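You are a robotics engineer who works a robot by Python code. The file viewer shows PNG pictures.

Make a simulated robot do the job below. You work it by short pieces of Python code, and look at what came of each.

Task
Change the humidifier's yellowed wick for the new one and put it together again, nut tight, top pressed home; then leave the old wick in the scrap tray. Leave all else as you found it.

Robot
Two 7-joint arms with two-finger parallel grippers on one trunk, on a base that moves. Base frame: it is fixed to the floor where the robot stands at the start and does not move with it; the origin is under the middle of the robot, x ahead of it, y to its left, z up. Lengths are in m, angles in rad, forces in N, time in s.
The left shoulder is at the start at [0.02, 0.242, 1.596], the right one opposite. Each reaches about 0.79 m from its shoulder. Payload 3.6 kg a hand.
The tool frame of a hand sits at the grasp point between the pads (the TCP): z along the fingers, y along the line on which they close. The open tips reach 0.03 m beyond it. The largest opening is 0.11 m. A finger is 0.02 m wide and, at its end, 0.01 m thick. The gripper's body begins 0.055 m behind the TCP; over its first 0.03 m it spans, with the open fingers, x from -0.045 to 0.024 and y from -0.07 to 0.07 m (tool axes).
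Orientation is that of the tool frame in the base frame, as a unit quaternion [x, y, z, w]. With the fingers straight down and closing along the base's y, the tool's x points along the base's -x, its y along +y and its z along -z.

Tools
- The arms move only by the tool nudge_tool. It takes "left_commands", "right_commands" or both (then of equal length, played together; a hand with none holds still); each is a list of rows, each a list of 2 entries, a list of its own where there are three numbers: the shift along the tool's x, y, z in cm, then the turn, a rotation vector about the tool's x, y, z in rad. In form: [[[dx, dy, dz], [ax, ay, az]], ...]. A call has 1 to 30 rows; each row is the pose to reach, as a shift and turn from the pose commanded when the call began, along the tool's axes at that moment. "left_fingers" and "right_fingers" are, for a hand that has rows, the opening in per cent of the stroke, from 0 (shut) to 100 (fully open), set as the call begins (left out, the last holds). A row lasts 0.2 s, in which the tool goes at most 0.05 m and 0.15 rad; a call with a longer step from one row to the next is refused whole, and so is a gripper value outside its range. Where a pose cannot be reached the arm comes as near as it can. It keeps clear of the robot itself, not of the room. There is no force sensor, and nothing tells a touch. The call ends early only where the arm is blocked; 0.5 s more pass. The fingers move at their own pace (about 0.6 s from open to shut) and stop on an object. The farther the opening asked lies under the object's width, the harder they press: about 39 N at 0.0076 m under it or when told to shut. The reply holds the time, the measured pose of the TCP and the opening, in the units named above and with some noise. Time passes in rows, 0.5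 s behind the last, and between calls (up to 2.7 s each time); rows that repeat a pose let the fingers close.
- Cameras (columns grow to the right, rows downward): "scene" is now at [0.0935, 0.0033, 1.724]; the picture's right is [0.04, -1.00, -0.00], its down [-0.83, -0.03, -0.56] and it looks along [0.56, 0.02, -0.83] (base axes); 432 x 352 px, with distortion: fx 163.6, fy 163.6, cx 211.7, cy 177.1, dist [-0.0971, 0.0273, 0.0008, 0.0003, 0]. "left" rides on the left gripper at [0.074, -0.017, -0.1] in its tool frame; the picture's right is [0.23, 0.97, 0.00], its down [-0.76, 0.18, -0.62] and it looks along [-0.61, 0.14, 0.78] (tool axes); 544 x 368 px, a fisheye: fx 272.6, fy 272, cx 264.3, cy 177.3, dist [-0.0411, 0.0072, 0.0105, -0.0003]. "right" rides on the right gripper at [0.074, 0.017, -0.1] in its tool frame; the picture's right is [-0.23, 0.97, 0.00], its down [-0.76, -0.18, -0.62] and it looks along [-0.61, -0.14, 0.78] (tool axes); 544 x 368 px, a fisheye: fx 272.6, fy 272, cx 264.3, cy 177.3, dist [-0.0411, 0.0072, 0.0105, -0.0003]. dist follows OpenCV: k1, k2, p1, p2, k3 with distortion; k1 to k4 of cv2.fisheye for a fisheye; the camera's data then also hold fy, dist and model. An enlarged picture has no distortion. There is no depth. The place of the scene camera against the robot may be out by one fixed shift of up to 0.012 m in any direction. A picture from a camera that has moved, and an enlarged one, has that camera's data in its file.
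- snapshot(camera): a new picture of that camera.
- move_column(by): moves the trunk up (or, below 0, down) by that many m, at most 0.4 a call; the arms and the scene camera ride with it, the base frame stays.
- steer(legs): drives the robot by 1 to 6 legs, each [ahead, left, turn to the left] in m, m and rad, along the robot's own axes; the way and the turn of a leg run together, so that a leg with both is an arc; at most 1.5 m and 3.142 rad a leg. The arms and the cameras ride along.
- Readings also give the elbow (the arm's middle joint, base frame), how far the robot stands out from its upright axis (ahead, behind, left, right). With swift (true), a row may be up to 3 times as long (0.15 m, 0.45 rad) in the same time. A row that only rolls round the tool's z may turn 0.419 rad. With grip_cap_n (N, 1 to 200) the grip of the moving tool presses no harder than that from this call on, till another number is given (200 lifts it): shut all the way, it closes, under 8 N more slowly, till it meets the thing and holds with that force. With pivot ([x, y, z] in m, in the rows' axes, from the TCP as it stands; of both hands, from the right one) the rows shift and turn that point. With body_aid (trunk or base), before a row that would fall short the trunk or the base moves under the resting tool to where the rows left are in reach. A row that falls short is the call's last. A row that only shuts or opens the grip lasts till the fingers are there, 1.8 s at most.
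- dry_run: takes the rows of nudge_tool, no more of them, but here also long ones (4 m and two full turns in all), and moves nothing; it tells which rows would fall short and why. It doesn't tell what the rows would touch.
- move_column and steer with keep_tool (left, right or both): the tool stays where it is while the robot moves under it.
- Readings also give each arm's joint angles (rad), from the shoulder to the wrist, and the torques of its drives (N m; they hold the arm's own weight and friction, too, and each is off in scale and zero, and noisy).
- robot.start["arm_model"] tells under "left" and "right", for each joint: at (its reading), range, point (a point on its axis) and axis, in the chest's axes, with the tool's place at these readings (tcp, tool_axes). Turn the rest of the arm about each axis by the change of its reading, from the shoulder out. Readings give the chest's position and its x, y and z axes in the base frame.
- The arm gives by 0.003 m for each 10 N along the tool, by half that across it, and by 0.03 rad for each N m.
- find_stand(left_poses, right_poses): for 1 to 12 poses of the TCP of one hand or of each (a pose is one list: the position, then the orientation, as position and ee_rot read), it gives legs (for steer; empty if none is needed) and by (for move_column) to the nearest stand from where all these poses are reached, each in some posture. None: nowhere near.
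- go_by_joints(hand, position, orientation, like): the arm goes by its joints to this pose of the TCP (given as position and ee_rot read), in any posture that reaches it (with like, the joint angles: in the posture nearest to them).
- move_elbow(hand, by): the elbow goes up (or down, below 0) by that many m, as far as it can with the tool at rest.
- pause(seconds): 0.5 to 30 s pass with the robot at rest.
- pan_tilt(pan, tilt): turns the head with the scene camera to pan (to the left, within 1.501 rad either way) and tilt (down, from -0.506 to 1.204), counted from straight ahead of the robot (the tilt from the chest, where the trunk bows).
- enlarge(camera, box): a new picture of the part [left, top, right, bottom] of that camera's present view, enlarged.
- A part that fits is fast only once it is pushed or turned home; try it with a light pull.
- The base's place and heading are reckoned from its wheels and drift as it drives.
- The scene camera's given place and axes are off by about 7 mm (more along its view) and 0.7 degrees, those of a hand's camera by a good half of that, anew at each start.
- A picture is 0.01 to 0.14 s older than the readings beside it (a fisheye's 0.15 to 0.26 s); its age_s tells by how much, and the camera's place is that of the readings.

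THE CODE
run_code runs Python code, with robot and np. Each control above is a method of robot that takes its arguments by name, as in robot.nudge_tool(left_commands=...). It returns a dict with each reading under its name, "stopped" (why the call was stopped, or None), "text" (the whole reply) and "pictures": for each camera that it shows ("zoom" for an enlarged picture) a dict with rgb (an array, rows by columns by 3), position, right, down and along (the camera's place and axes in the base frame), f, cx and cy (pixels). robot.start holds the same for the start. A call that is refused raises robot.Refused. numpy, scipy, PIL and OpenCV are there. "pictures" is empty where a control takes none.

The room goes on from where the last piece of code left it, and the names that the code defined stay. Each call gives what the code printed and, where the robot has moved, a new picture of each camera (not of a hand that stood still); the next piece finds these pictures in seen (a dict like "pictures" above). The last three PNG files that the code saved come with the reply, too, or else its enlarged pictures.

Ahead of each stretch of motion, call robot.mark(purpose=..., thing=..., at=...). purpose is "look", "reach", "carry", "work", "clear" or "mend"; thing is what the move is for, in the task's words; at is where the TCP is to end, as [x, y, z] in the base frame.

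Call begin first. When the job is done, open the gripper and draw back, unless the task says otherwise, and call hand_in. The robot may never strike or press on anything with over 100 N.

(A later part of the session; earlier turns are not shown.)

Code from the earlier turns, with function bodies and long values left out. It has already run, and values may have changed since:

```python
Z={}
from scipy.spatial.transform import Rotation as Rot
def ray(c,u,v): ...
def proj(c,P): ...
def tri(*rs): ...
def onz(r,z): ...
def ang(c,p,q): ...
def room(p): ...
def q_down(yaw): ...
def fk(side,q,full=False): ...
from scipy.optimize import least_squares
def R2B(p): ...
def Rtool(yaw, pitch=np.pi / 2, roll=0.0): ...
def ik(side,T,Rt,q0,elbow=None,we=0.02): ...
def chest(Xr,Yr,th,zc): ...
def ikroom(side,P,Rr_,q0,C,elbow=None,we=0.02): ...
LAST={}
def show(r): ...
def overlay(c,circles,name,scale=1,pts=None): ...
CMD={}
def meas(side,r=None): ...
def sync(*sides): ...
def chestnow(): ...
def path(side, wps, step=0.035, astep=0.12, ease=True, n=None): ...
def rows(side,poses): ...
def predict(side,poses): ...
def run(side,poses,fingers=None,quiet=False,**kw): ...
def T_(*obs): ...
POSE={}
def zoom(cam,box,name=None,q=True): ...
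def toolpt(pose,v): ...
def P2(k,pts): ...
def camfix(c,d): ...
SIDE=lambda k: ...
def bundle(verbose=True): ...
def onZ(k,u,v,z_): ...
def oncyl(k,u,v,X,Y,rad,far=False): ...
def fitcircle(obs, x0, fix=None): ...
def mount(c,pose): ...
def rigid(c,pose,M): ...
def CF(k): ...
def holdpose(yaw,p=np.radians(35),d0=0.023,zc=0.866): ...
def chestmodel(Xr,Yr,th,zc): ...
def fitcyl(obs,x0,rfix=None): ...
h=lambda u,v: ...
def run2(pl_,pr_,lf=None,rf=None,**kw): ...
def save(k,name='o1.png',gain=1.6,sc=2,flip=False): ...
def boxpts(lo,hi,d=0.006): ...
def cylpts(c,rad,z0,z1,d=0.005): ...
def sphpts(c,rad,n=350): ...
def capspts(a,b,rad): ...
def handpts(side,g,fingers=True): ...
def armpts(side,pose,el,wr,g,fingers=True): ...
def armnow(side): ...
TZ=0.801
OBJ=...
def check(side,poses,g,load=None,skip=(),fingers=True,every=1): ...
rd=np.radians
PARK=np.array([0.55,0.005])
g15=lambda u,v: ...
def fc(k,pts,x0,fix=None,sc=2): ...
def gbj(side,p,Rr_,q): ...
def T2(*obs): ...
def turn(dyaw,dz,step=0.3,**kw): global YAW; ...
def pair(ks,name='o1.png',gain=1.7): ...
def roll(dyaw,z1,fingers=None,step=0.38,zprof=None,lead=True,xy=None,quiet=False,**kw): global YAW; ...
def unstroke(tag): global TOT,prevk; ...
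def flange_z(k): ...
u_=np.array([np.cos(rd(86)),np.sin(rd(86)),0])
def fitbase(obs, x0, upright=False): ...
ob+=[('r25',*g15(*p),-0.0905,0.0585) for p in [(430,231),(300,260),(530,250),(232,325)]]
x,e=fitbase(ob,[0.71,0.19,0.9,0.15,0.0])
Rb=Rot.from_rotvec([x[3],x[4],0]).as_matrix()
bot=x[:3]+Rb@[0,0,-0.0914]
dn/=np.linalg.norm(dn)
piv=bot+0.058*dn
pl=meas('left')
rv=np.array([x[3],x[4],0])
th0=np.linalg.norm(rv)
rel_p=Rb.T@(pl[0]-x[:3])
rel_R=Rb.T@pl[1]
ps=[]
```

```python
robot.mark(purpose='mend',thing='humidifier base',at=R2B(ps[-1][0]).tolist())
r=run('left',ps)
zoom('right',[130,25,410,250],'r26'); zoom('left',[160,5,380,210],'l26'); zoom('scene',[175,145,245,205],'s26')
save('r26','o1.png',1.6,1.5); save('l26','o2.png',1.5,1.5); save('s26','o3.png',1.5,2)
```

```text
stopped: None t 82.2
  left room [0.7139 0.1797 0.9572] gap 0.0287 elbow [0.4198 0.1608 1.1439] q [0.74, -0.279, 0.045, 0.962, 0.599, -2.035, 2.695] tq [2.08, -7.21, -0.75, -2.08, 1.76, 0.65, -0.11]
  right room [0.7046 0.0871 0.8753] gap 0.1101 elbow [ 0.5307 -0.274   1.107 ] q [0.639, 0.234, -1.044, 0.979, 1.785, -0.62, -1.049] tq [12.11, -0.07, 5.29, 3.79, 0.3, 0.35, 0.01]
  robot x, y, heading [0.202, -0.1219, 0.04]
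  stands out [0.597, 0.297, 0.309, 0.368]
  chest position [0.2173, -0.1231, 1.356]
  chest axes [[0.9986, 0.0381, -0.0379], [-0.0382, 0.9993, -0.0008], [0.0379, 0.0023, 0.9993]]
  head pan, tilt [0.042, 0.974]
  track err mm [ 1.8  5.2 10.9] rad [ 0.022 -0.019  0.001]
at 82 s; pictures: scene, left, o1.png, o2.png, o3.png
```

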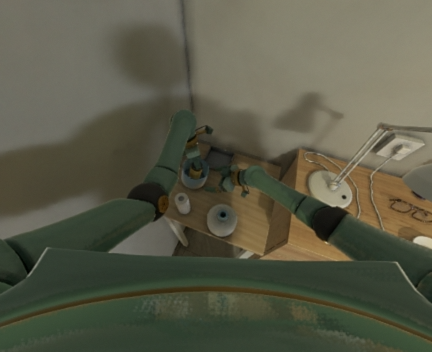

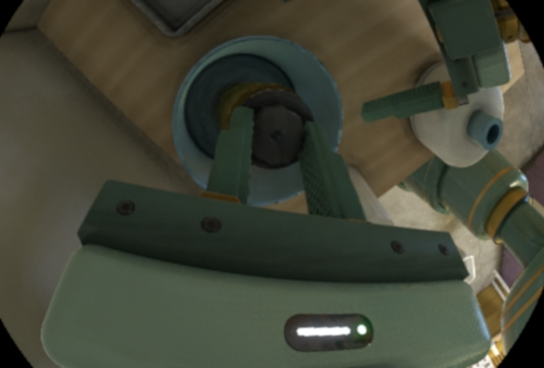

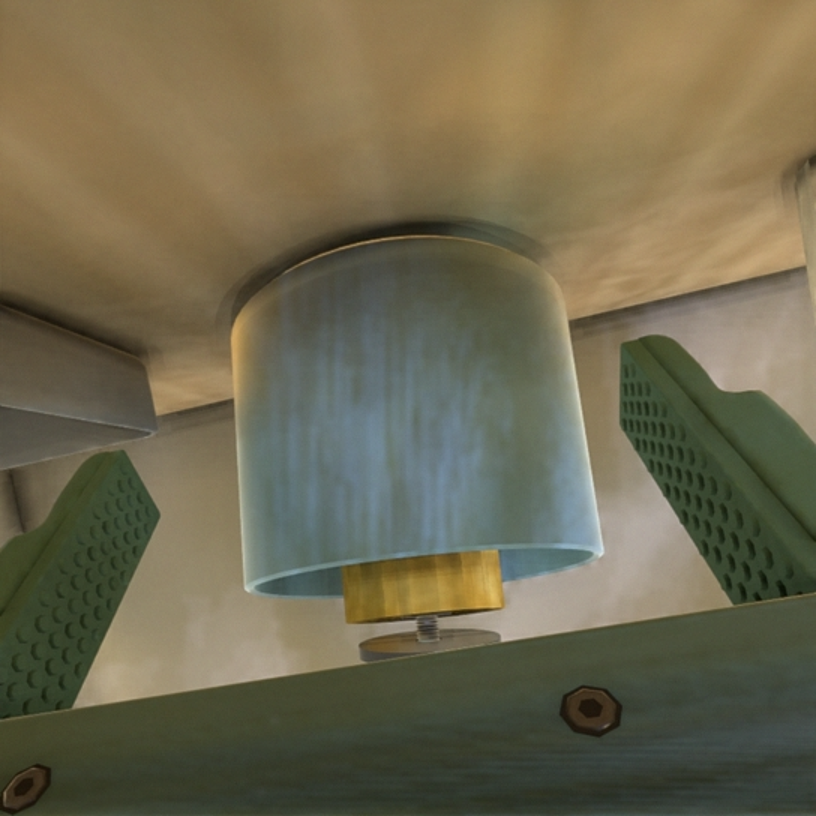

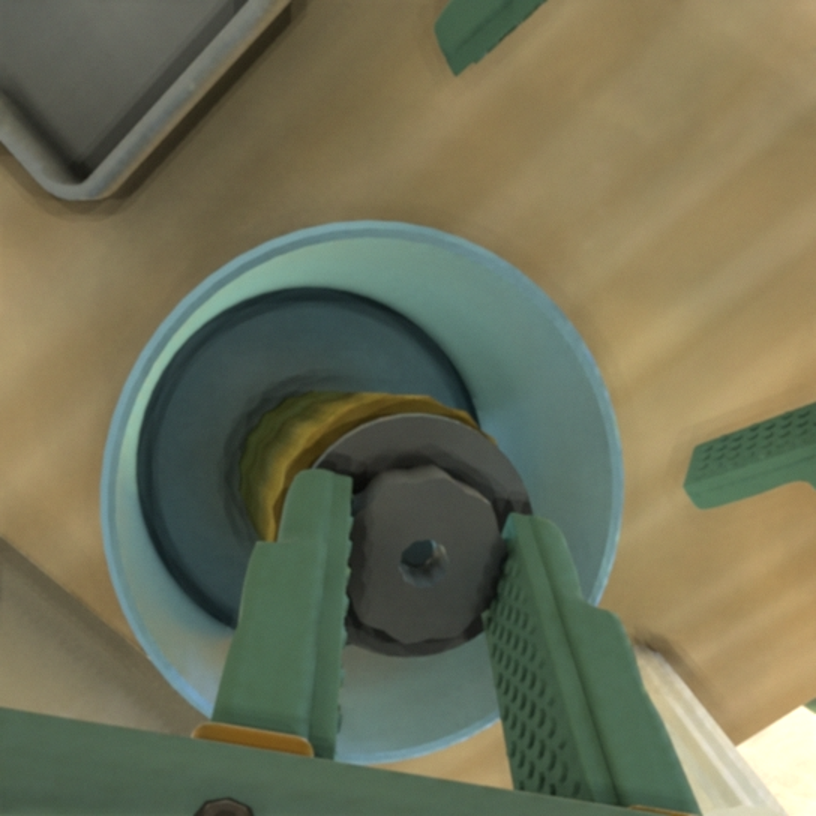

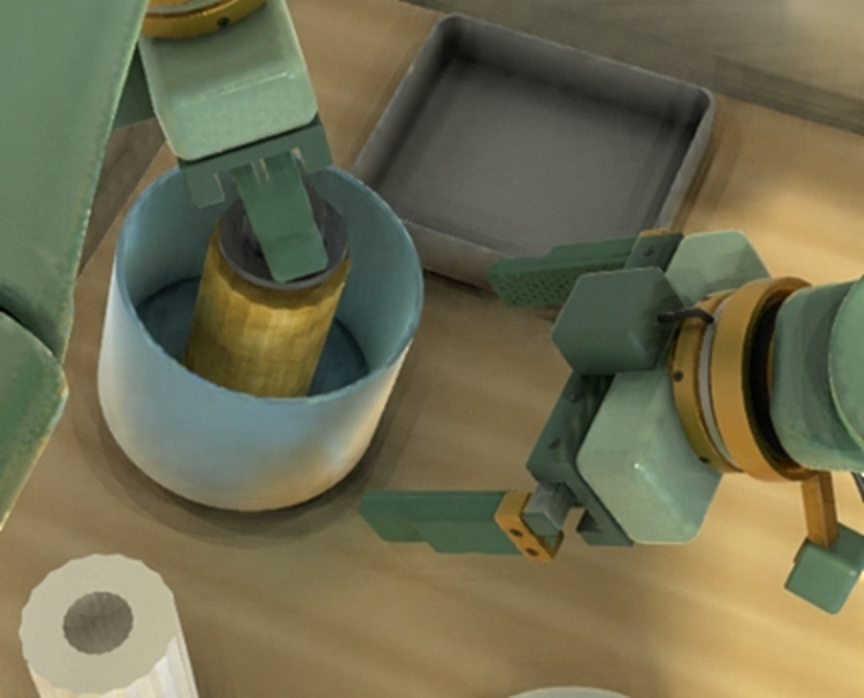

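```python
ob=[('l26',*g15(*p),0,0.0596) for p in [(101,500),(623,490),(370,220),(360,765),(170,318),(555,308),(598,603),(200,722)]]
ob+=[('l26',*g15(*p),-0.0875,0.0565) for p in [(137,470),(315,288),(235,630),(440,340),(190,335)]]
ob+=[('r26',*g15(*p),0,0.0596) for p in [(244,591),(604,552),(430,552),(300,597),(560,571)]]
ob+=[('r26',*g15(*p),-0.0905,0.0585) for p in [(420,236),(300,264),(520,254),(233,328)]]
x,e=fitbase(ob,[0.71,0.19,0.9,0.2,0.0]); print(x,np.degrees(x[3:]),e)
Rb=Rot.from_rotvec([x[3],x[4],0]).as_matrix(); bot=x[:3]+Rb@[0,0,-0.0914]
dn=-np.array([0,0,1.])+Rb[:,2]*Rb[2,2]; dn/=np.linalg.norm(dn); piv=bot+0.058*dn; print('bottom',bot,'pivot',piv)
pl=meas('left'); print('hand z',pl[1][:,2],'tcp in base axes',Rb.T@(pl[0]-x[:3]))
print('upright rim centre',piv+Rb.T@(x[:3]-piv),'tcp',piv+Rb.T@(pl[0]-piv))
nutc=pl[0]+pl[1]@[0,0,0.022]; print('nut',nutc,Rb.T@(nutc-x[:3]),piv+Rb.T@(nutc-piv))
zoom('right',[240,190,330,240],'r26b'); save('r26b','o1.png',1.7,1.5)
zoom('scene',[165,95,225,160],'s26b'); save('s26b','o2.png',1.5,2)
```

```text
[0.7136 0.1835 0.9011 0.2211 0.0335] [12.6663  1.9168] [-0.2 -0.1  0.9 -0.3 -0.1 -0.1 -0.2  1.9  0.8  0.3  0.9  2.   1.3  0.8
  2.3  0.8  1.7  1.3  0.1 -0.7  0.9 -0.8]
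bottom [0.7106 0.2036 0.8119] pivot [0.719  0.1476 0.7991]
hand z [ 0.0465 -0.1559 -0.9867] tcp in base axes [-0.0016  0.0086  0.0556]
upright rim centre [0.7104 0.205  0.8905] tcp [0.7088 0.2136 0.9461]
nut [0.7149 0.1763 0.9355] [0.0002 0.0005 0.0352] [0.7105 0.2055 0.9257]
at 82 s; pictures: o1.png, o2.png
```

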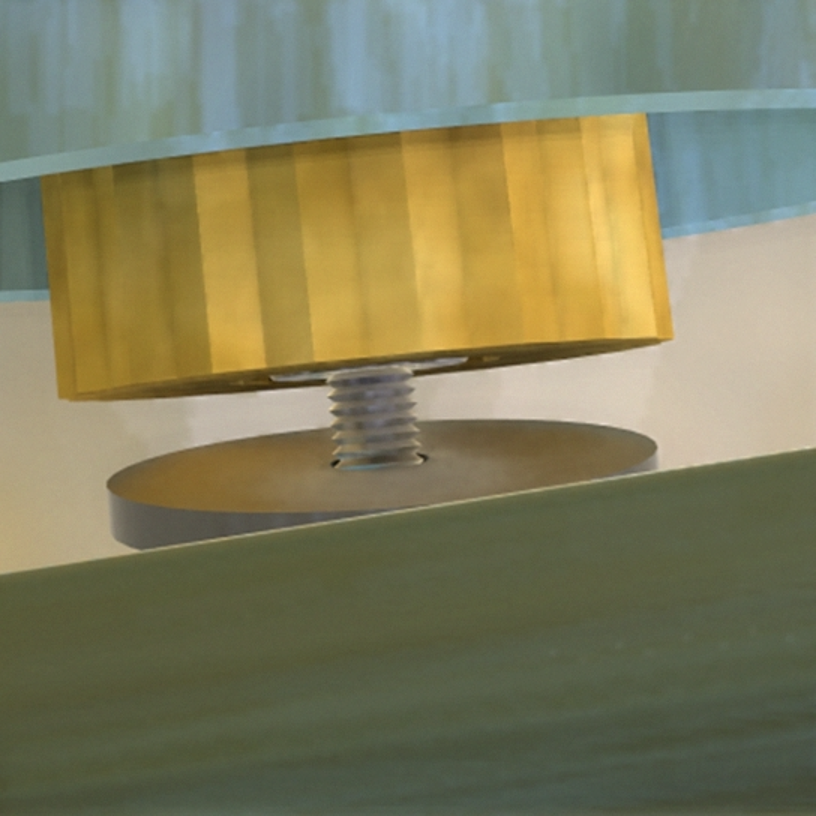

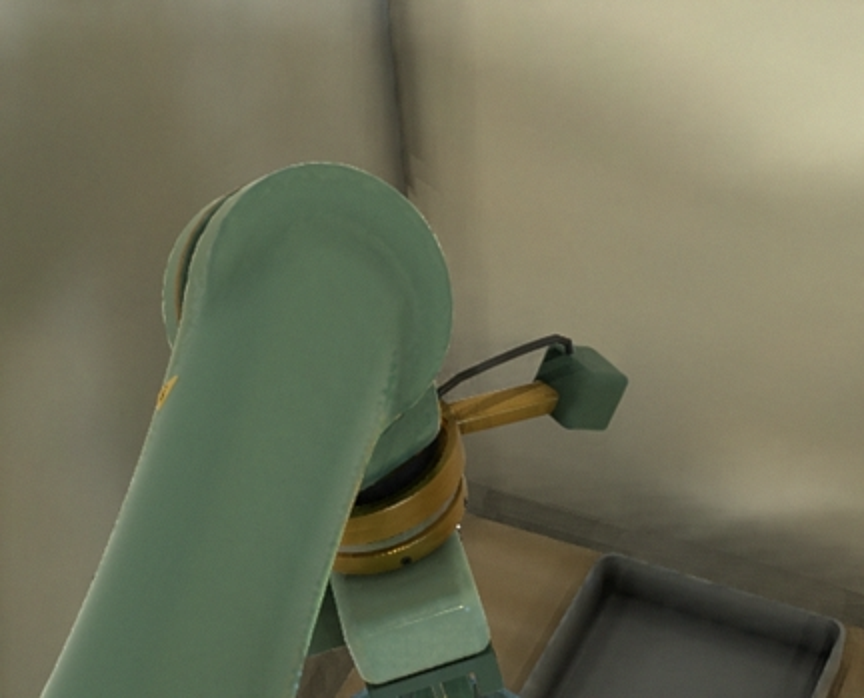

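```python
rv=np.array([x[3],x[4],0]); ps=[]
for a in (0.04,0.18,0.36,0.54,0.72,0.88,1.0):
    n_=piv+Rot.from_rotvec(-rv*a).apply(nutc-piv)+[0,0,0.001*a-0.001]
    ps.append((n_-pl[1]@[0,0,0.022],pl[1]))
for p,_ in ps: print(p)
check('left',ps,0.03,skip=('stem','stack','base'))
robot.mark(purpose='mend',thing='humidifier base',at=R2B(ps[-1][0]).tolist())
r=run('left',ps)
zoom('right',[130,25,410,250],'r27'); zoom('left',[160,5,380,210],'l27'); zoom('right',[240,170,330,220],'r27b')
save('r27','o1.png',1.6,1.5); save('l27','o2.png',1.5,1.5); save('r27b','o3.png',1.5,1.5)
```

```text
[0.7137 0.1809 0.956 ]
[0.7131 0.1851 0.9551]
[0.7123 0.1904 0.9538]
[0.7115 0.1957 0.9523]
[0.7107 0.2009 0.9505]
[0.71   0.2055 0.9488]
[0.7095 0.2089 0.9474]
rows 7 ik err 0 joint margin (np.float64(0.13), 'j2', 0) end q [ 0.75 -0.22  0.06  0.93  0.62 -2.    2.64] elbow [0.4173 0.1801 1.1431]
{('arm', 'wall'): (0.022, 6)}
stopped: None t 83.9
  left room [0.709  0.2079 0.9473] gap 0.0287 elbow [0.4176 0.1821 1.1372] q [0.733, -0.216, 0.04, 0.958, 0.646, -2.023, 2.656] tq [16.29, -2.34, -0.72, 5.26, 0.03, 0.41, -0.14]
  right room [0.7051 0.0865 0.8758] gap 0.1101 elbow [ 0.5299 -0.2727  1.1051] q [0.641, 0.234, -1.044, 0.979, 1.785, -0.62, -1.049] tq [12.26, -0.05, 5.04, 3.98, 0.32, 0.34, -0.01]
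  robot x, y, heading [0.202, -0.122, 0.04]
  stands out [0.601, 0.297, 0.305, 0.368]
  chest position [0.2188, -0.1236, 1.3551]
  chest axes [[0.9985, 0.0377, -0.0391], [-0.0377, 0.9993, 0.0], [0.0391, 0.0014, 0.9992]]
  head pan, tilt [0.042, 0.974]
  track err mm [-0.5 -1.  -0.1] rad [-0.001  0.003 -0.   ]
at 84 s; pictures: scene, left, o1.png, o2.png, o3.png
```

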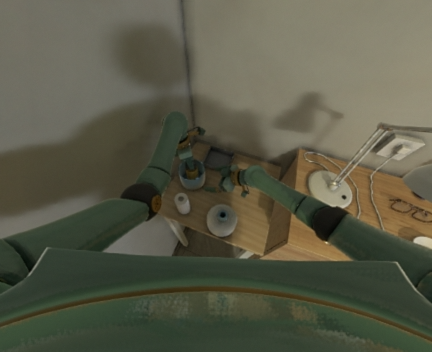

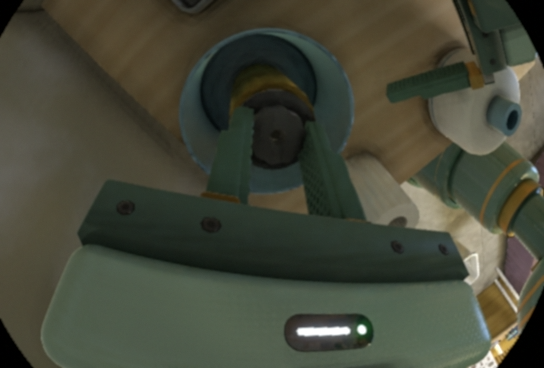

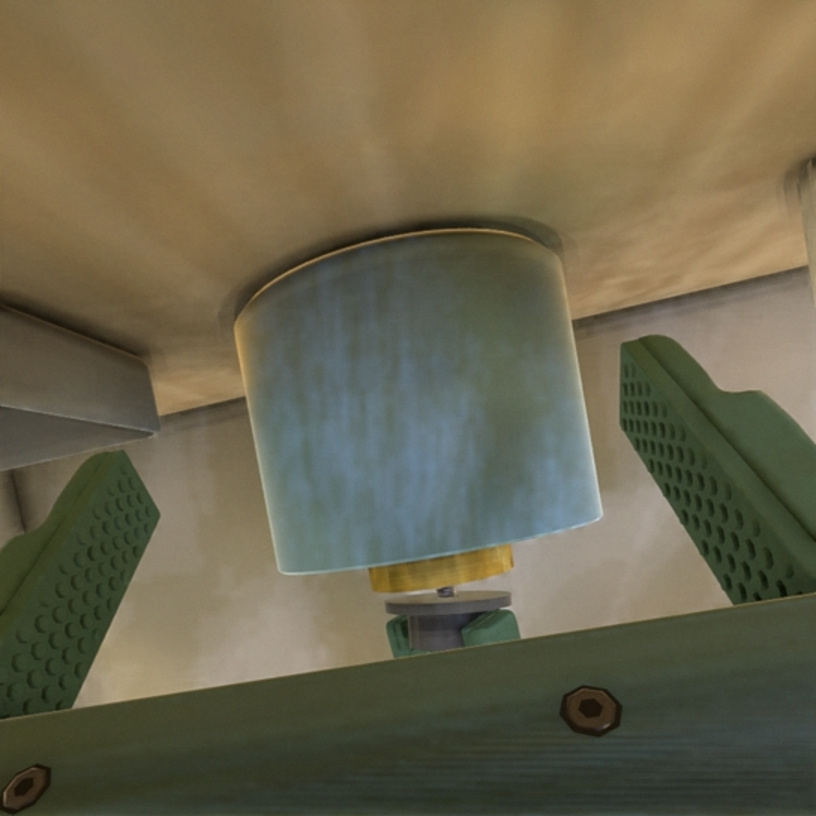

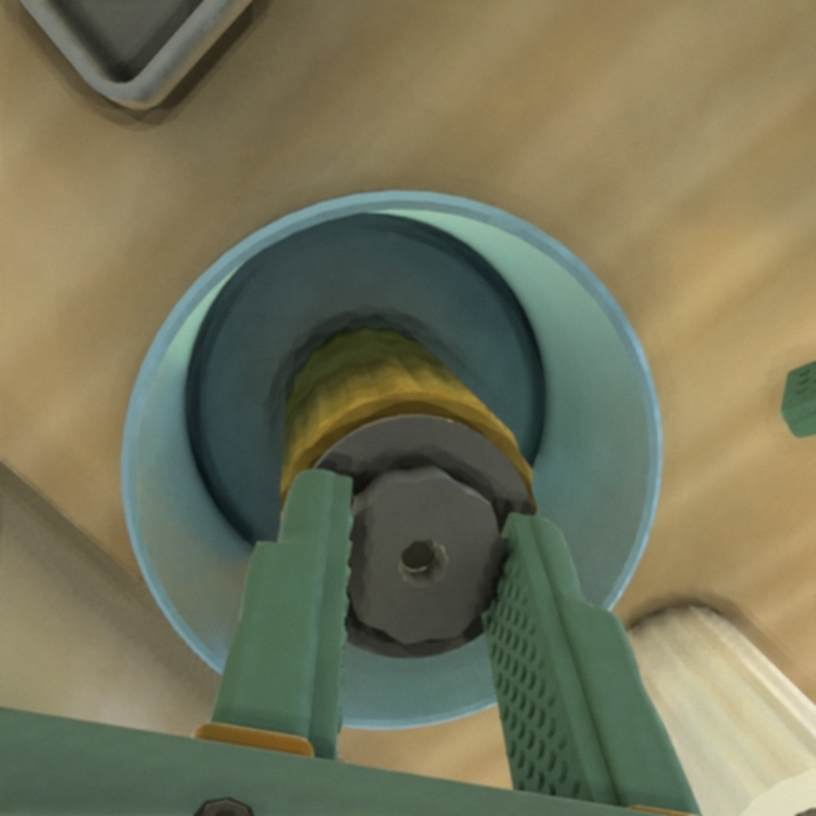

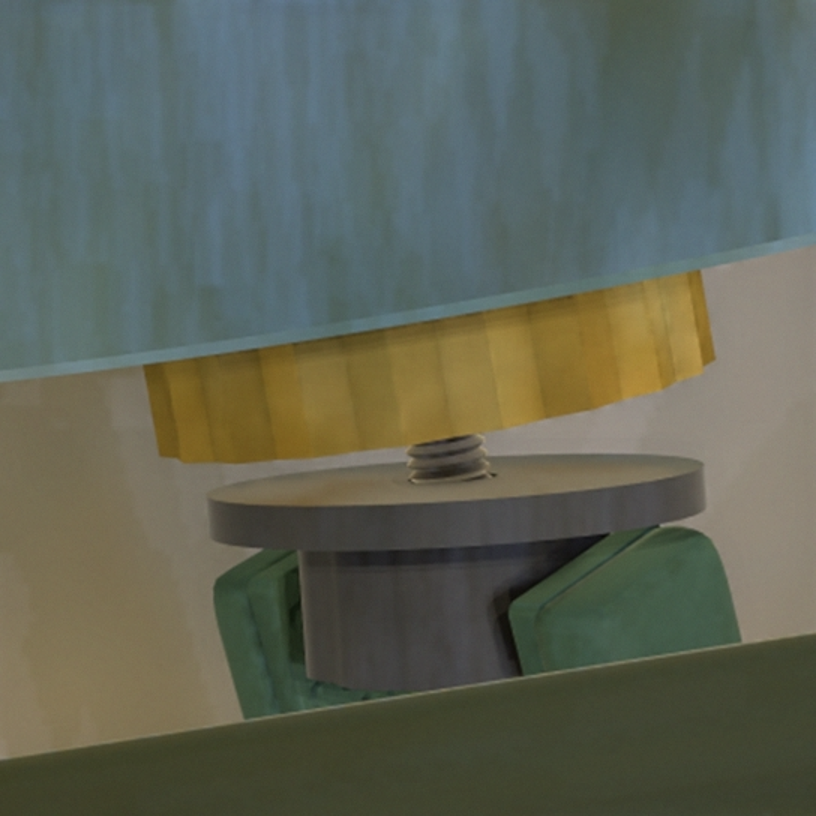

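```python
ob=[('l27',*g15(*p),0,0.0596) for p in [(121,470),(663,445),(400,190),(380,729),(200,275),(585,262),(615,605),(215,668)]]
ob+=[('l27',*g15(*p),-0.0875,0.0565) for p in [(185,400),(546,395),(370,213),(250,543),(490,258),(230,280)]]
ob+=[('r27',*g15(*p),0,0.0596) for p in [(278,571),(603,516),(440,556)]]
ob+=[('r27',*g15(*p),-0.0905,0.0585) for p in [(440,229),(300,267),(530,237),(236,320)]]
x,e=fitbase(ob,[0.71,0.2,0.89,0.01,0.01]); print('base',x,np.degrees(x[3:]),e)
ob=[('r27b',*g15(*p),0,0.024) for p in [(207,497),(705,466),(600,454),(330,469),(460,503),(300,509),(620,489)]]
ob+=[('r27b',*g15(*p),0.004,0.024) for p in [(460,548),(300,550),(620,534)]]
ob+=[('l27',*g15(*p),0.004,0.024) for p in [(410,418),(420,658),(530,510),(330,462),(480,635)]]
ob+=[('l27',*g15(423,562),0.020,0.0)]
xn,e=fitbase(ob,[0.71,0.205,0.912,0.05,0.05]); print('nut',xn,np.degrees(xn[3:]),e)
pl=meas('left'); Rn=Rot.from_rotvec([xn[3],xn[4],0]).as_matrix()
NUT_p=pl[1].T@(xn[:3]-pl[0]); NUT_n=pl[1].T@Rn[:,2]; print('nut underside in tool',NUT_p,'axis',NUT_n,np.degrees(np.arccos(-NUT_n[2])))
print('spout of parked top',T2(('l27',*g15(423,562)),('r27b',*g15(450,480))))
Z['l27f']=seen['left']; POSE['l27f']=(meas('left'),meas('right')); print(onZ('l27f',513,119,0.896))
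Z['l14f']=Z['l14f']; print(onZ('l14f',32,24,0.896))
```

```text
base [0.7092 0.2052 0.8916 0.0083 0.0087] [0.4748 0.5006] [ 0.3 -0.5 -0.  -0.4  0.4 -0.  -0.6 -0.4  1.   0.1  0.   0.6  1.1  0.1
  0.8  2.1  0.7  0.4  0.5  0.6  0.7]
nut [0.7091 0.2051 0.9129 0.0777 0.1214] [4.4503 6.9547] [ 0.   1.   0.1  0.4  0.1  0.3  0.2  0.   0.   0.2 -0.4 -0.7 -1.  -1.6
 -1.   1.1]
nut underside in tool [-0.003  -0.0004  0.0344] axis [ 0.2838  0.0008 -0.9589] 16.48747157556734
spout of parked top (array([0.707 , 0.2061, 0.9142]), [0.002, 0.002])
[0.5514 0.008  0.896 ]
[0.5485 0.0074 0.896 ]
at 84 s; pictures: none, as the robot has not moved
```

```python
BX=np.array([0.7092,0.2052]); YAW=90.0
robot.mark(purpose='mend',thing='nut',at=R2B((BX[0],BX[1],0.948)).tolist())
ps=[CMD['left']]+path('left',[((BX[0],BX[1],0.949),Rtool(rd(YAW)))],astep=0.14)
r=run('left',ps,fingers=52)
zoom('right',[240,170,330,220],'r28'); zoom('left',[215,70,335,190],'l28')
save('r28','o1.png',1.5,1.5); save('l28','o2.png',1.5,1.5)
```

```text
stopped: None t 86.2
  left room [0.7082 0.2048 0.9478] gap 0.0577 elbow [0.4189 0.1849 1.1416] q [0.752, -0.188, -0.152, 0.929, 0.642, -2.042, 2.18] tq [15.49, -2.83, 0.17, 5.11, -0.01, 0.0, -0.12]
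  right room [0.7053 0.0867 0.8757] gap 0.1101 elbow [ 0.5299 -0.2727  1.1051] q [0.639, 0.234, -1.044, 0.977, 1.785, -0.62, -1.049] tq [11.97, 0.26, 4.72, 3.93, 0.33, 0.36, -0.02]
  robot x, y, heading [0.202, -0.122, 0.04]
  stands out [0.598, 0.297, 0.304, 0.368]
  chest position [0.2191, -0.1236, 1.3551]
  chest axes [[0.9985, 0.0378, -0.0393], [-0.0379, 0.9993, 0.0001], [0.0393, 0.0014, 0.9992]]
  head pan, tilt [0.042, 0.974]
  track err mm [-1.  -0.4 -1.2] rad [0.    0.    0.002]
at 86 s; pictures: scene, left, o1.png, o2.png
```

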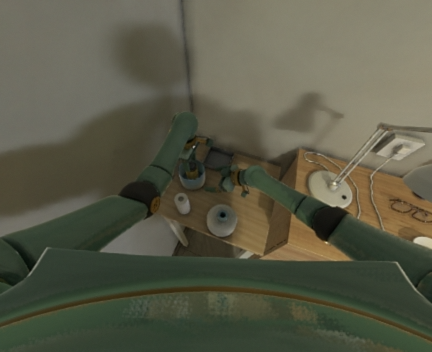

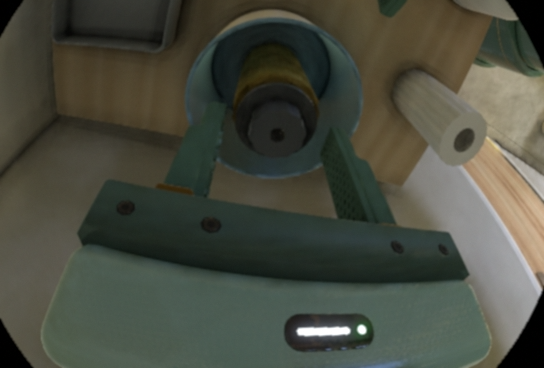

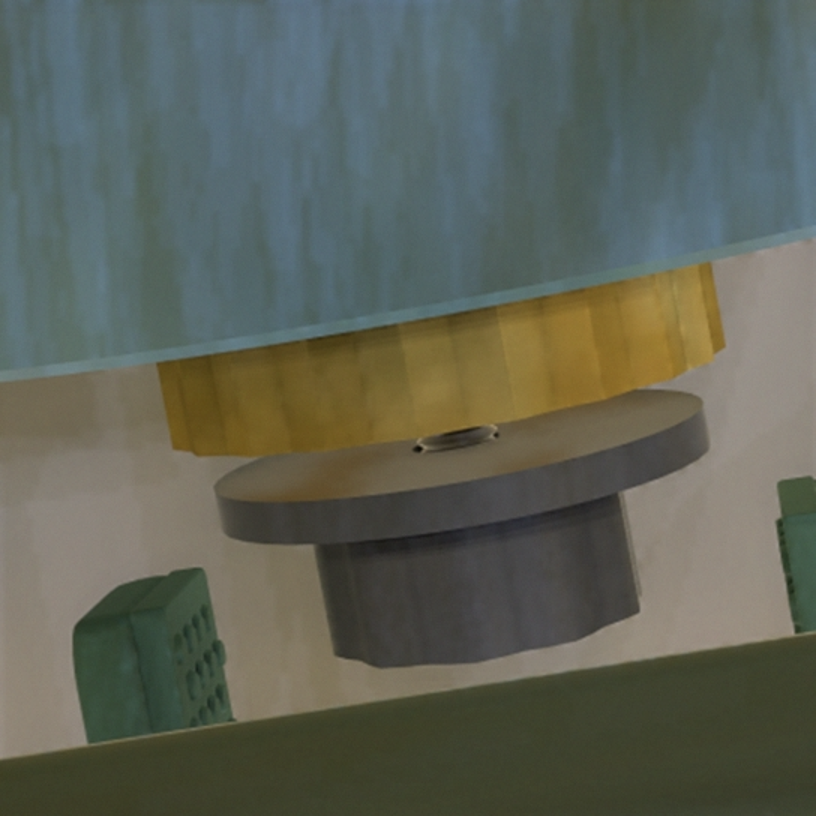

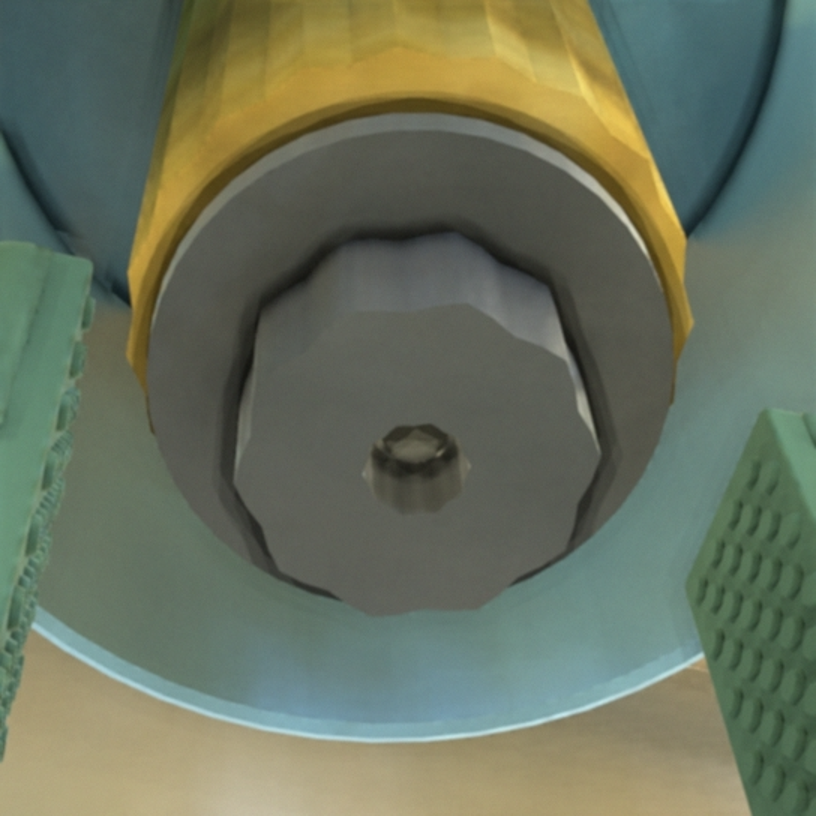

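```python
ob=[('r28',*g15(*p),0,0.024) for p in [(214,490),(703,402),(650,390),(460,476),(300,501),(620,443)]]
ob+=[('r28',*g15(*p),0.004,0.024) for p in [(460,524),(300,544),(620,492)]]
ob+=[('l28',*g15(*p),0.004,0.024) for p in [(415,131),(150,385),(676,385),(230,540),(595,535),(230,208),(600,205)]]
ob+=[('l28',*g15(416,469),0.020,0.0)]
xn,e=fitbase(ob,[0.71,0.205,0.912,0.01,0.01]); print('nut',xn,np.degrees(xn[3:]),e)
f1=fc('l28',[(415,131),(150,385),(676,385),(230,540),(595,535),(230,208),(600,205)],[0.71,0.2,0.913,0.024],{3:0.024},sc=1.5); print(f1)
zt=f1[0][2]+0.0161; c_=onZ('l28',*g15(416,469),zt); print(c_)
lob=[onZ('l28',*g15(*p),zt)[:2]-c_[:2] for p in [(467,303),(562,358),(600,457),(568,551),(478,609),(374,615),(237,483),(255,385),(345,313)]]
an=np.degrees([np.arctan2(v[1],v[0]) for v in lob]); print(np.round(an,1),np.round(an%36,1),[round(np.linalg.norm(v),4) for v in lob])
print(meas('left')[0])
```

```text
nut [ 0.708   0.2033  0.9088 -0.0117  0.0252] [-0.6676  1.4464] [ 0.   0.6  0.3  0.3  0.4  0.   0.1  0.3  0.2 -0.4 -0.1 -0.3 -0.3 -0.5
 -0.8 -0.9  1.3]
(array([0.7077, 0.2048, 0.9102, 0.024 ]), array([ 0.2,  0.3,  0.3, -0.3,  0. , -0.1, -0.4]))
[0.7083 0.2037 0.9263]
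[ -90.3 -125.2 -162.7  162.   125.9   90.7   18.2  -17.2  -53.6] [17.7 18.8 17.3 18.  17.9 18.7 18.2 18.8 18.4] [np.float64(0.0154), np.float64(0.0154), np.float64(0.0155), np.float64(0.0159), np.float64(0.0156), np.float64(0.0154), np.float64(0.0153), np.float64(0.0155), np.float64(0.0154)]
[0.7082 0.2048 0.9478]
at 86 s; pictures: none, as the robot has not moved
```

```python
BX=np.array([0.7084,0.204])
robot.mark(purpose='reach',thing='nut',at=R2B((BX[0],BX[1],0.9455)).tolist())
r=run('left',path('left',[((BX[0]+0.0005,BX[1],0.9455),None)],n=1),fingers=36,quiet=True)
r=run('left',[CMD['left']],fingers=0,quiet=True); print(LAST['left_finger_gap'],meas('left')[0])
robot.mark(purpose='carry',thing='nut',at=R2B((PARK[0],PARK[1],0.934)).tolist())
p0=CMD['left'][0]
ps=[(p0+[0,0,dz],Rtool(rd(90+dy))) for dz,dy in [(0.001,6),(0.004,13),(0.011,19),(0.019,22),(0.024,22)]]; YAW=112.0
r=run('left',ps)
zoom('right',[240,170,330,220],'r29'); zoom('left',[215,70,335,190],'l29'); zoom('scene',[180,158,205,183],'s29')
save('r29','o1.png',1.5,1.5); save('l29','o2.png',1.5,1.5); save('s29','o3.png',1.8,2)
```

```text
track err mm [-0.1 -0.2 -0.4] rad [0.    0.    0.003]
  track err mm [0.1 0.1 0.1] rad [0.001 0.002 0.003]
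0.0272 [0.709  0.2041 0.9456]
stopped: None t 89.2
  left room [0.7086 0.2038 0.9702] gap 0.027 elbow [0.4221 0.1742 1.1466] q [0.75, -0.241, -0.061, 0.997, 0.602, -2.147, 2.569] tq [14.93, -4.02, -0.32, 5.27, 0.05, -0.05, -0.04]
  right room [0.7054 0.0867 0.8756] gap 0.1101 elbow [ 0.5295 -0.2714  1.1052] q [0.641, 0.236, -1.045, 0.981, 1.784, -0.62, -1.045] tq [11.84, 0.33, 4.92, 3.71, 0.24, 0.3, 0.01]
  robot x, y, heading [0.202, -0.122, 0.04]
  stands out [0.597, 0.297, 0.306, 0.369]
  chest position [0.2193, -0.1235, 1.3546]
  chest axes [[0.9985, 0.0378, -0.0396], [-0.0378, 0.9993, 0.0], [0.0396, 0.0015, 0.9992]]
  head pan, tilt [0.042, 0.974]
  track err mm [-0.3 -0.2  0.7] rad [-0.002  0.001 -0.002]
at 89 s; pictures: scene, left, o1.png, o2.png, o3.png
```

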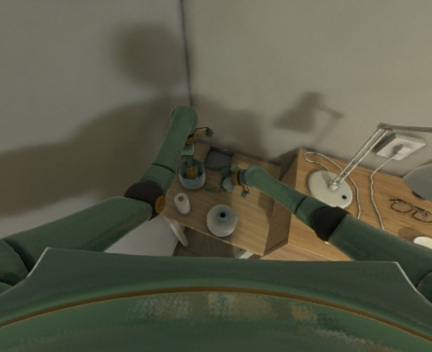

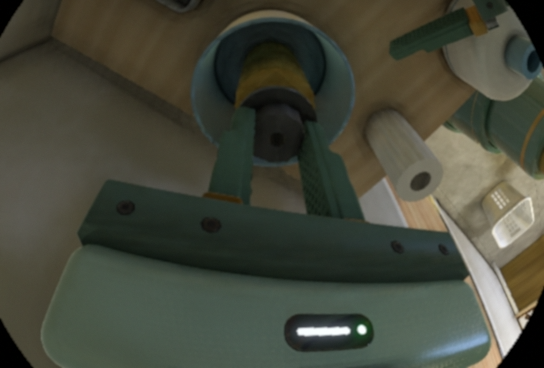

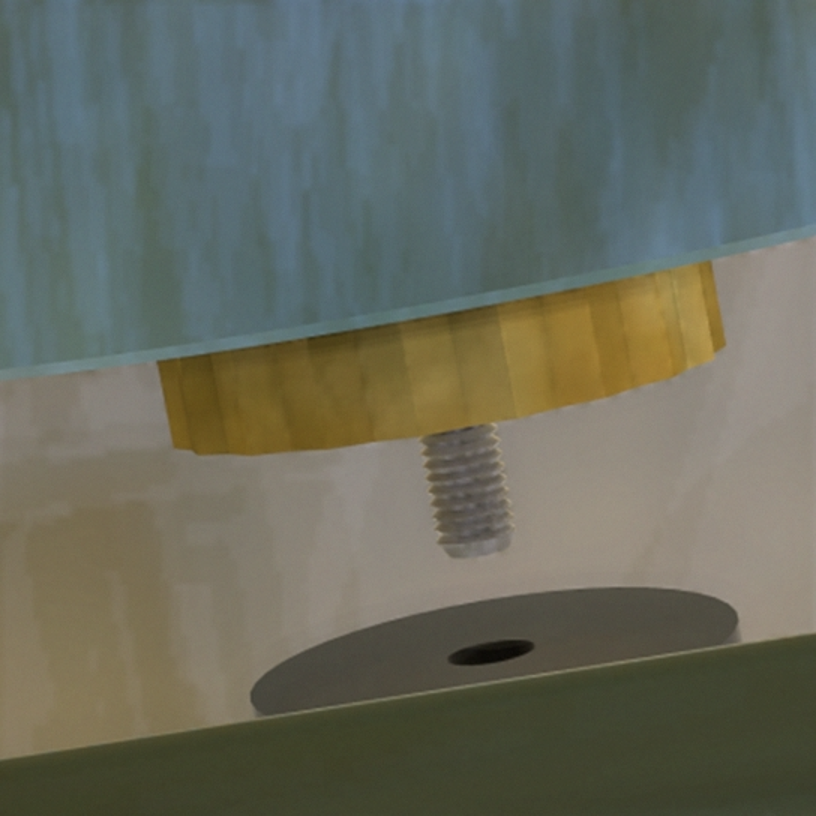

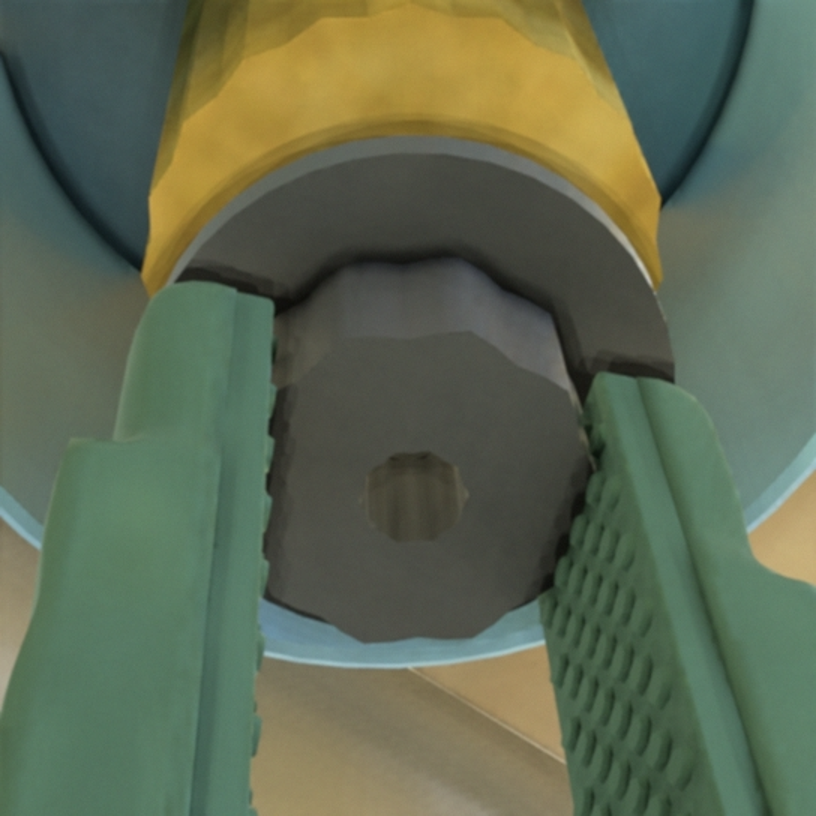

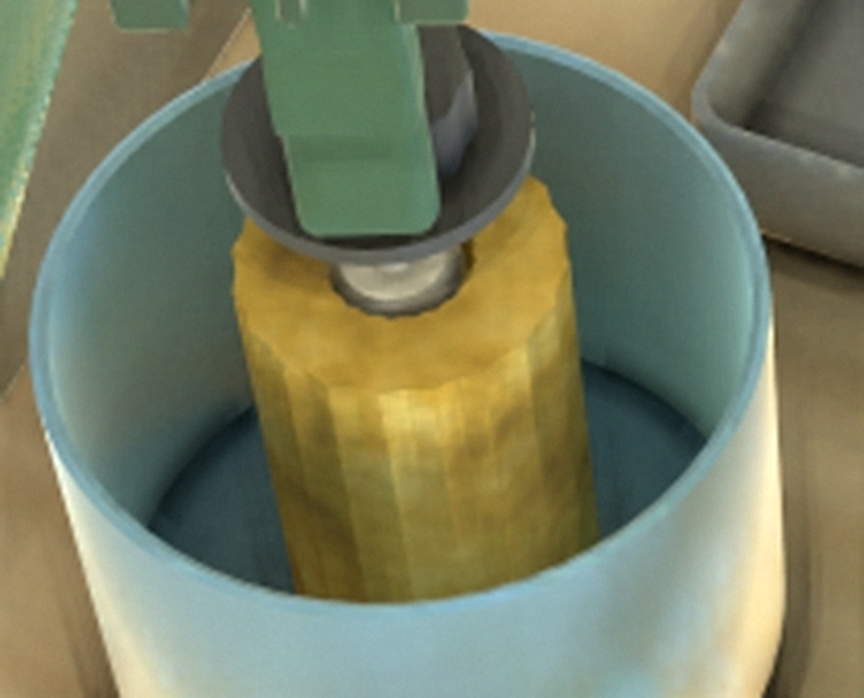

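```python
def setbase(c):
    OBJ['base']=cylpts(c,0.0596,TZ,0.8924); OBJ['stack']=cylpts(c,0.027,0.89,0.904); OBJ['stem']=cylpts(c,0.004,0.9,0.9225)
setbase(BX); OBJ['new']=cylpts((0.554,0.177),0.0265,TZ,0.901)
NUTLOAD=cylpts((0,0),0.024,0.033,0.0368)
SP=np.array([0.550,0.006])
ps=path('left',[((0.63,0.185,0.978),Rtool(rd(70))),((0.56,0.11,0.972),Rtool(rd(25))),((0.548,0.02,0.955),Rtool(rd(0))),((SP[0],SP[1],0.943),Rtool(0))],step=0.035,astep=0.135)
ps+=[(np.array([SP[0],SP[1],z_]),Rtool(0)) for z_ in (0.936,0.9325)]
check('left',ps,0.028,NUTLOAD)
```

```text
rows 19 ik err 0 joint margin (np.float64(0.13), 'j6', 11) end q [ 0.29 -0.16 -0.78  1.59  0.98 -2.4   1.41] elbow [0.3004 0.1401 1.0635]
{('arm', 'base'): (0.047, 0), ('arm', 'stack'): (0.036, 0), ('arm', 'stem'): (0.018, 0), ('arm', 'wall'): (0.057, 0), ('load', 'base'): (0.041, 0), ('load', 'stack'): (0.029, 0), ('load', 'stem'): (0.011, 0), ('load', 'new'): (0.036, 10), ('arm', 'new'): (0.042, 10), ('arm', 'right'): (0.037, 18), ('load', 'right'): (0.05, 17), ('arm', 'top'): (0.007, 18), ('load', 'top'): (0.001, 18)}
at 89 s; pictures: none, as the robot has not moved
```

```python
r=run('left',ps); YAW=0.0
zoom('left',[190,40,370,200],'l30'); save('l30','o1.png',1.5,1.5)
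zoom('scene',[200,190,245,240],'s30'); save('s30','o2.png',1.6,2)
```

```text
stopped: None t 93.3
  left room [0.5504 0.007  0.9318] gap 0.027 elbow [0.3101 0.1584 1.0649] q [0.346, -0.098, -0.857, 1.599, 1.07, -2.379, 1.484] tq [8.98, -7.17, 1.36, 4.82, -0.03, 0.08, -0.15]
  right room [0.7053 0.0867 0.8756] gap 0.1101 elbow [ 0.5295 -0.2714  1.1052] q [0.641, 0.236, -1.045, 0.981, 1.784, -0.62, -1.045] tq [12.22, 0.03, 5.09, 3.99, 0.36, 0.29, -0.1]
  robot x, y, heading [0.202, -0.122, 0.04]
  stands out [0.571, 0.297, 0.302, 0.369]
  chest position [0.2192, -0.1236, 1.3546]
  chest axes [[0.9985, 0.0378, -0.0395], [-0.0379, 0.9993, 0.0], [0.0395, 0.0014, 0.9992]]
  head pan, tilt [0.042, 0.974]
  track err mm [ 0.4  1.  -0.7] rad [-0.002 -0.    -0.001]
at 93 s; pictures: scene, left, o1.png, o2.png
```

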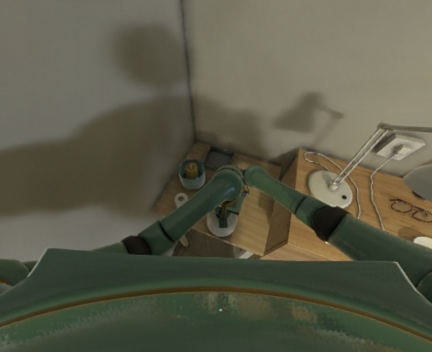

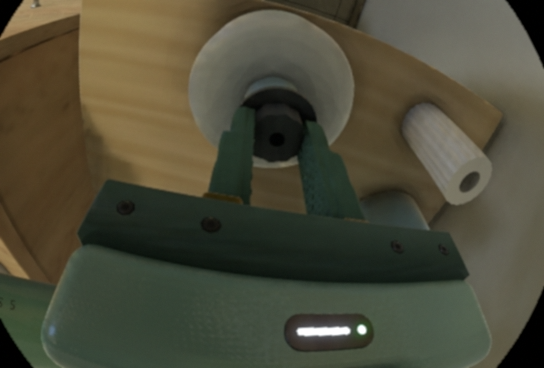

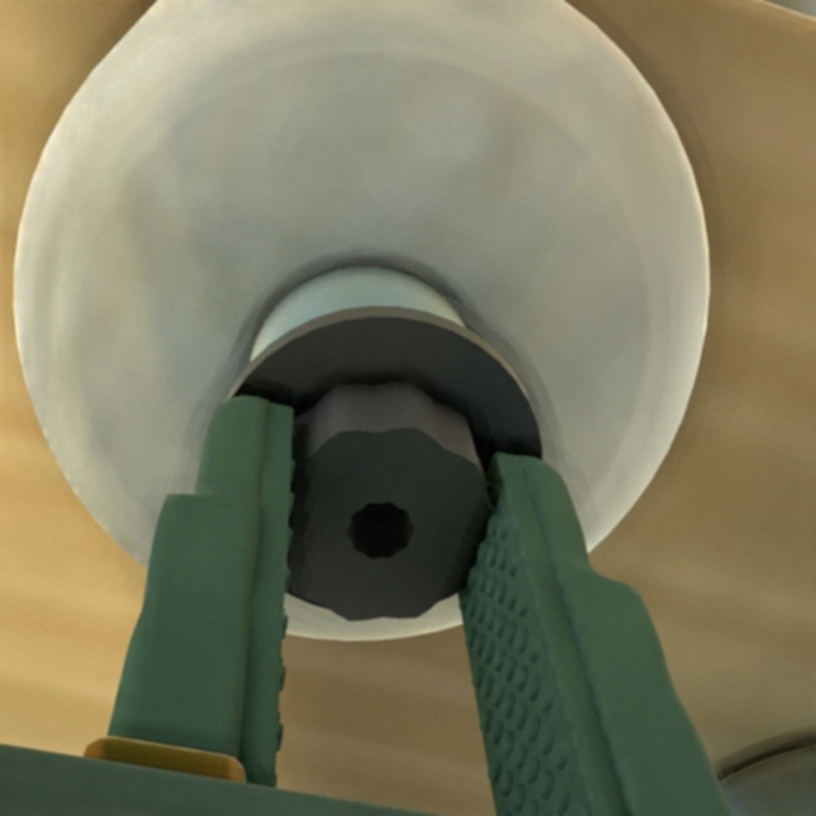

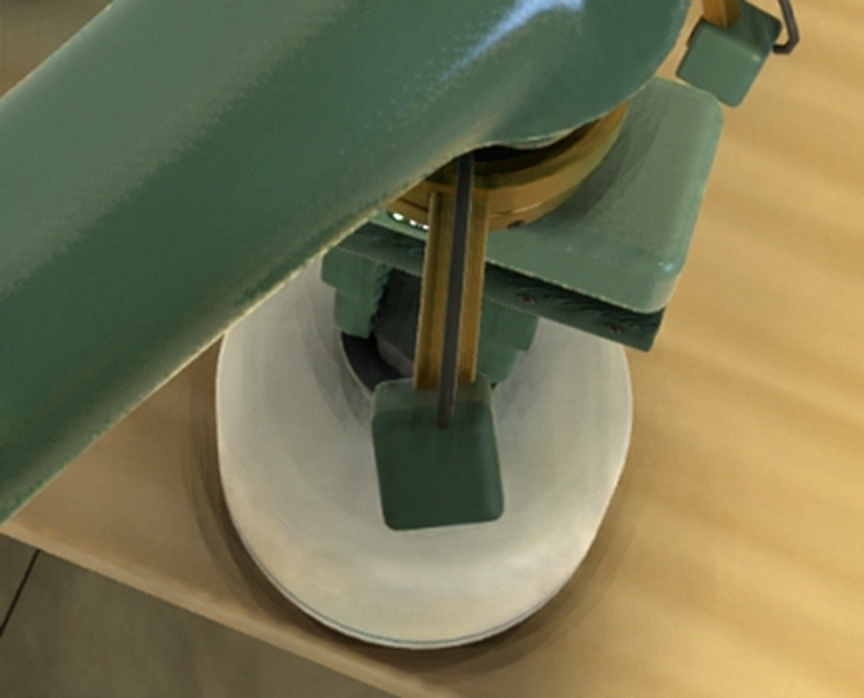

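```python
for z_ in (0.868,0.870,0.872): print(fc('l30',[(370,267),(275,313),(455,308),(320,277),(420,279),(255,348)],[0.55,0.005,0.87,0.0187],{2:z_,3:0.0187},sc=1.5))
print(fc('l30',[(14,285),(710,275),(360,641),(135,555),(595,548)],[0.55,0.005,0.86,0.056],{2:0.86},sc=1.5))
print(onZ('l30',*g15(380,530),0.9318-0.0368+0.02))
```

```text
(array([0.549 , 0.0055, 0.868 , 0.0187]), array([-0. , -0.1,  0.1, -0.1,  0.1,  0.2]))
(array([0.5485, 0.0053, 0.87  , 0.0187]), array([ 0. , -0.2, -0. , -0. ,  0.1,  0.1]))
(array([0.5479, 0.0052, 0.872 , 0.0187]), array([ 0.1, -0.2, -0.1,  0. ,  0.1,  0.1]))
(array([0.5497, 0.0055, 0.86  , 0.0591]), array([ 0.4, -0.2,  0.5, -0.7,  0. ]))
[0.5494 0.0064 0.915 ]
at 93 s; pictures: none, as the robot has not moved
```

```python
NUTPARK=(np.array([0.5504,0.0065,0.932]),Rtool(0))
OBJ['top']=np.vstack([cylpts((0.5497,0.0055),0.06,TZ,0.871),cylpts((0.5497,0.0055),0.0187,0.87,0.896)])
OBJ['nut']=np.vstack([cylpts((0.5494,0.0064),0.024,0.896,0.90),cylpts((0.5494,0.0064),0.0156,0.9,0.916)])
ps=path('left',[((SP[0],SP[1],0.957),None),((0.565,0.07,0.968),Rtool(rd(12))),((0.63,0.16,0.972),Rtool(rd(45))),((BX[0],BX[1],0.962),Rtool(rd(80)))],step=0.035,astep=0.135)
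check('left',ps,0.064)
robot.mark(purpose='clear',thing='nut',at=R2B((SP[0],SP[1],0.957)).tolist())
r=run('left',[CMD['left']],fingers=58,quiet=True)
robot.mark(purpose='reach',thing='old wick',at=R2B((BX[0],BX[1],0.876)).tolist())
r=run('left',ps); YAW=80.0
zoom('left',[180,10,370,200],'l31'); save('l31','o1.png',1.5,2)
zoom('scene',[200,190,245,240],'s31'); save('s31','o2.png',1.6,1.5)
```

```text
rows 13 ik err 0 joint margin (np.float64(0.2), 'j6', 2) end q [ 0.78 -0.1  -0.34  0.97  0.87 -2.1   2.14] elbow [0.4191 0.2078 1.1439]
{('arm', 'top'): (0.02, 0), ('arm', 'nut'): (0.01, 1), ('arm', 'right'): (0.018, 4), ('arm', 'new'): (0.04, 5), ('arm', 'base'): (0.04, 12), ('arm', 'stack'): (0.028, 12), ('arm', 'stem'): (0.019, 10), ('arm', 'wall'): (0.056, 12)}
  track err mm [ 0.2  0.5 -0.6] rad [-0.002 -0.    -0.001]
stopped: None t 97.1
  left room [0.7094 0.204  0.9643] gap 0.064 elbow [0.4191 0.2068 1.1444] q [0.777, -0.106, -0.323, 0.97, 0.867, -2.114, 2.14] tq [14.94, -2.12, 1.07, 5.36, 0.0, 0.01, -0.17]
  right room [0.7055 0.0866 0.8755] gap 0.1101 elbow [ 0.5295 -0.2714  1.1052] q [0.641, 0.237, -1.047, 0.983, 1.782, -0.618, -1.042] tq [12.0, -0.66, 5.23, 4.07, 0.36, 0.24, -0.08]
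  robot x, y, heading [0.202, -0.122, 0.04]
  stands out [0.599, 0.297, 0.3, 0.369]
  chest position [0.2191, -0.1248, 1.3541]
  chest axes [[0.9985, 0.0379, -0.0399], [-0.0379, 0.9993, 0.0001], [0.0398, 0.0014, 0.9992]]
  head pan, tilt [0.042, 0.974]
  track err mm [ 1.  -0.   2.3] rad [-0.002  0.007 -0.001]
at 97 s; pictures: scene, left, o1.png, o2.png
```

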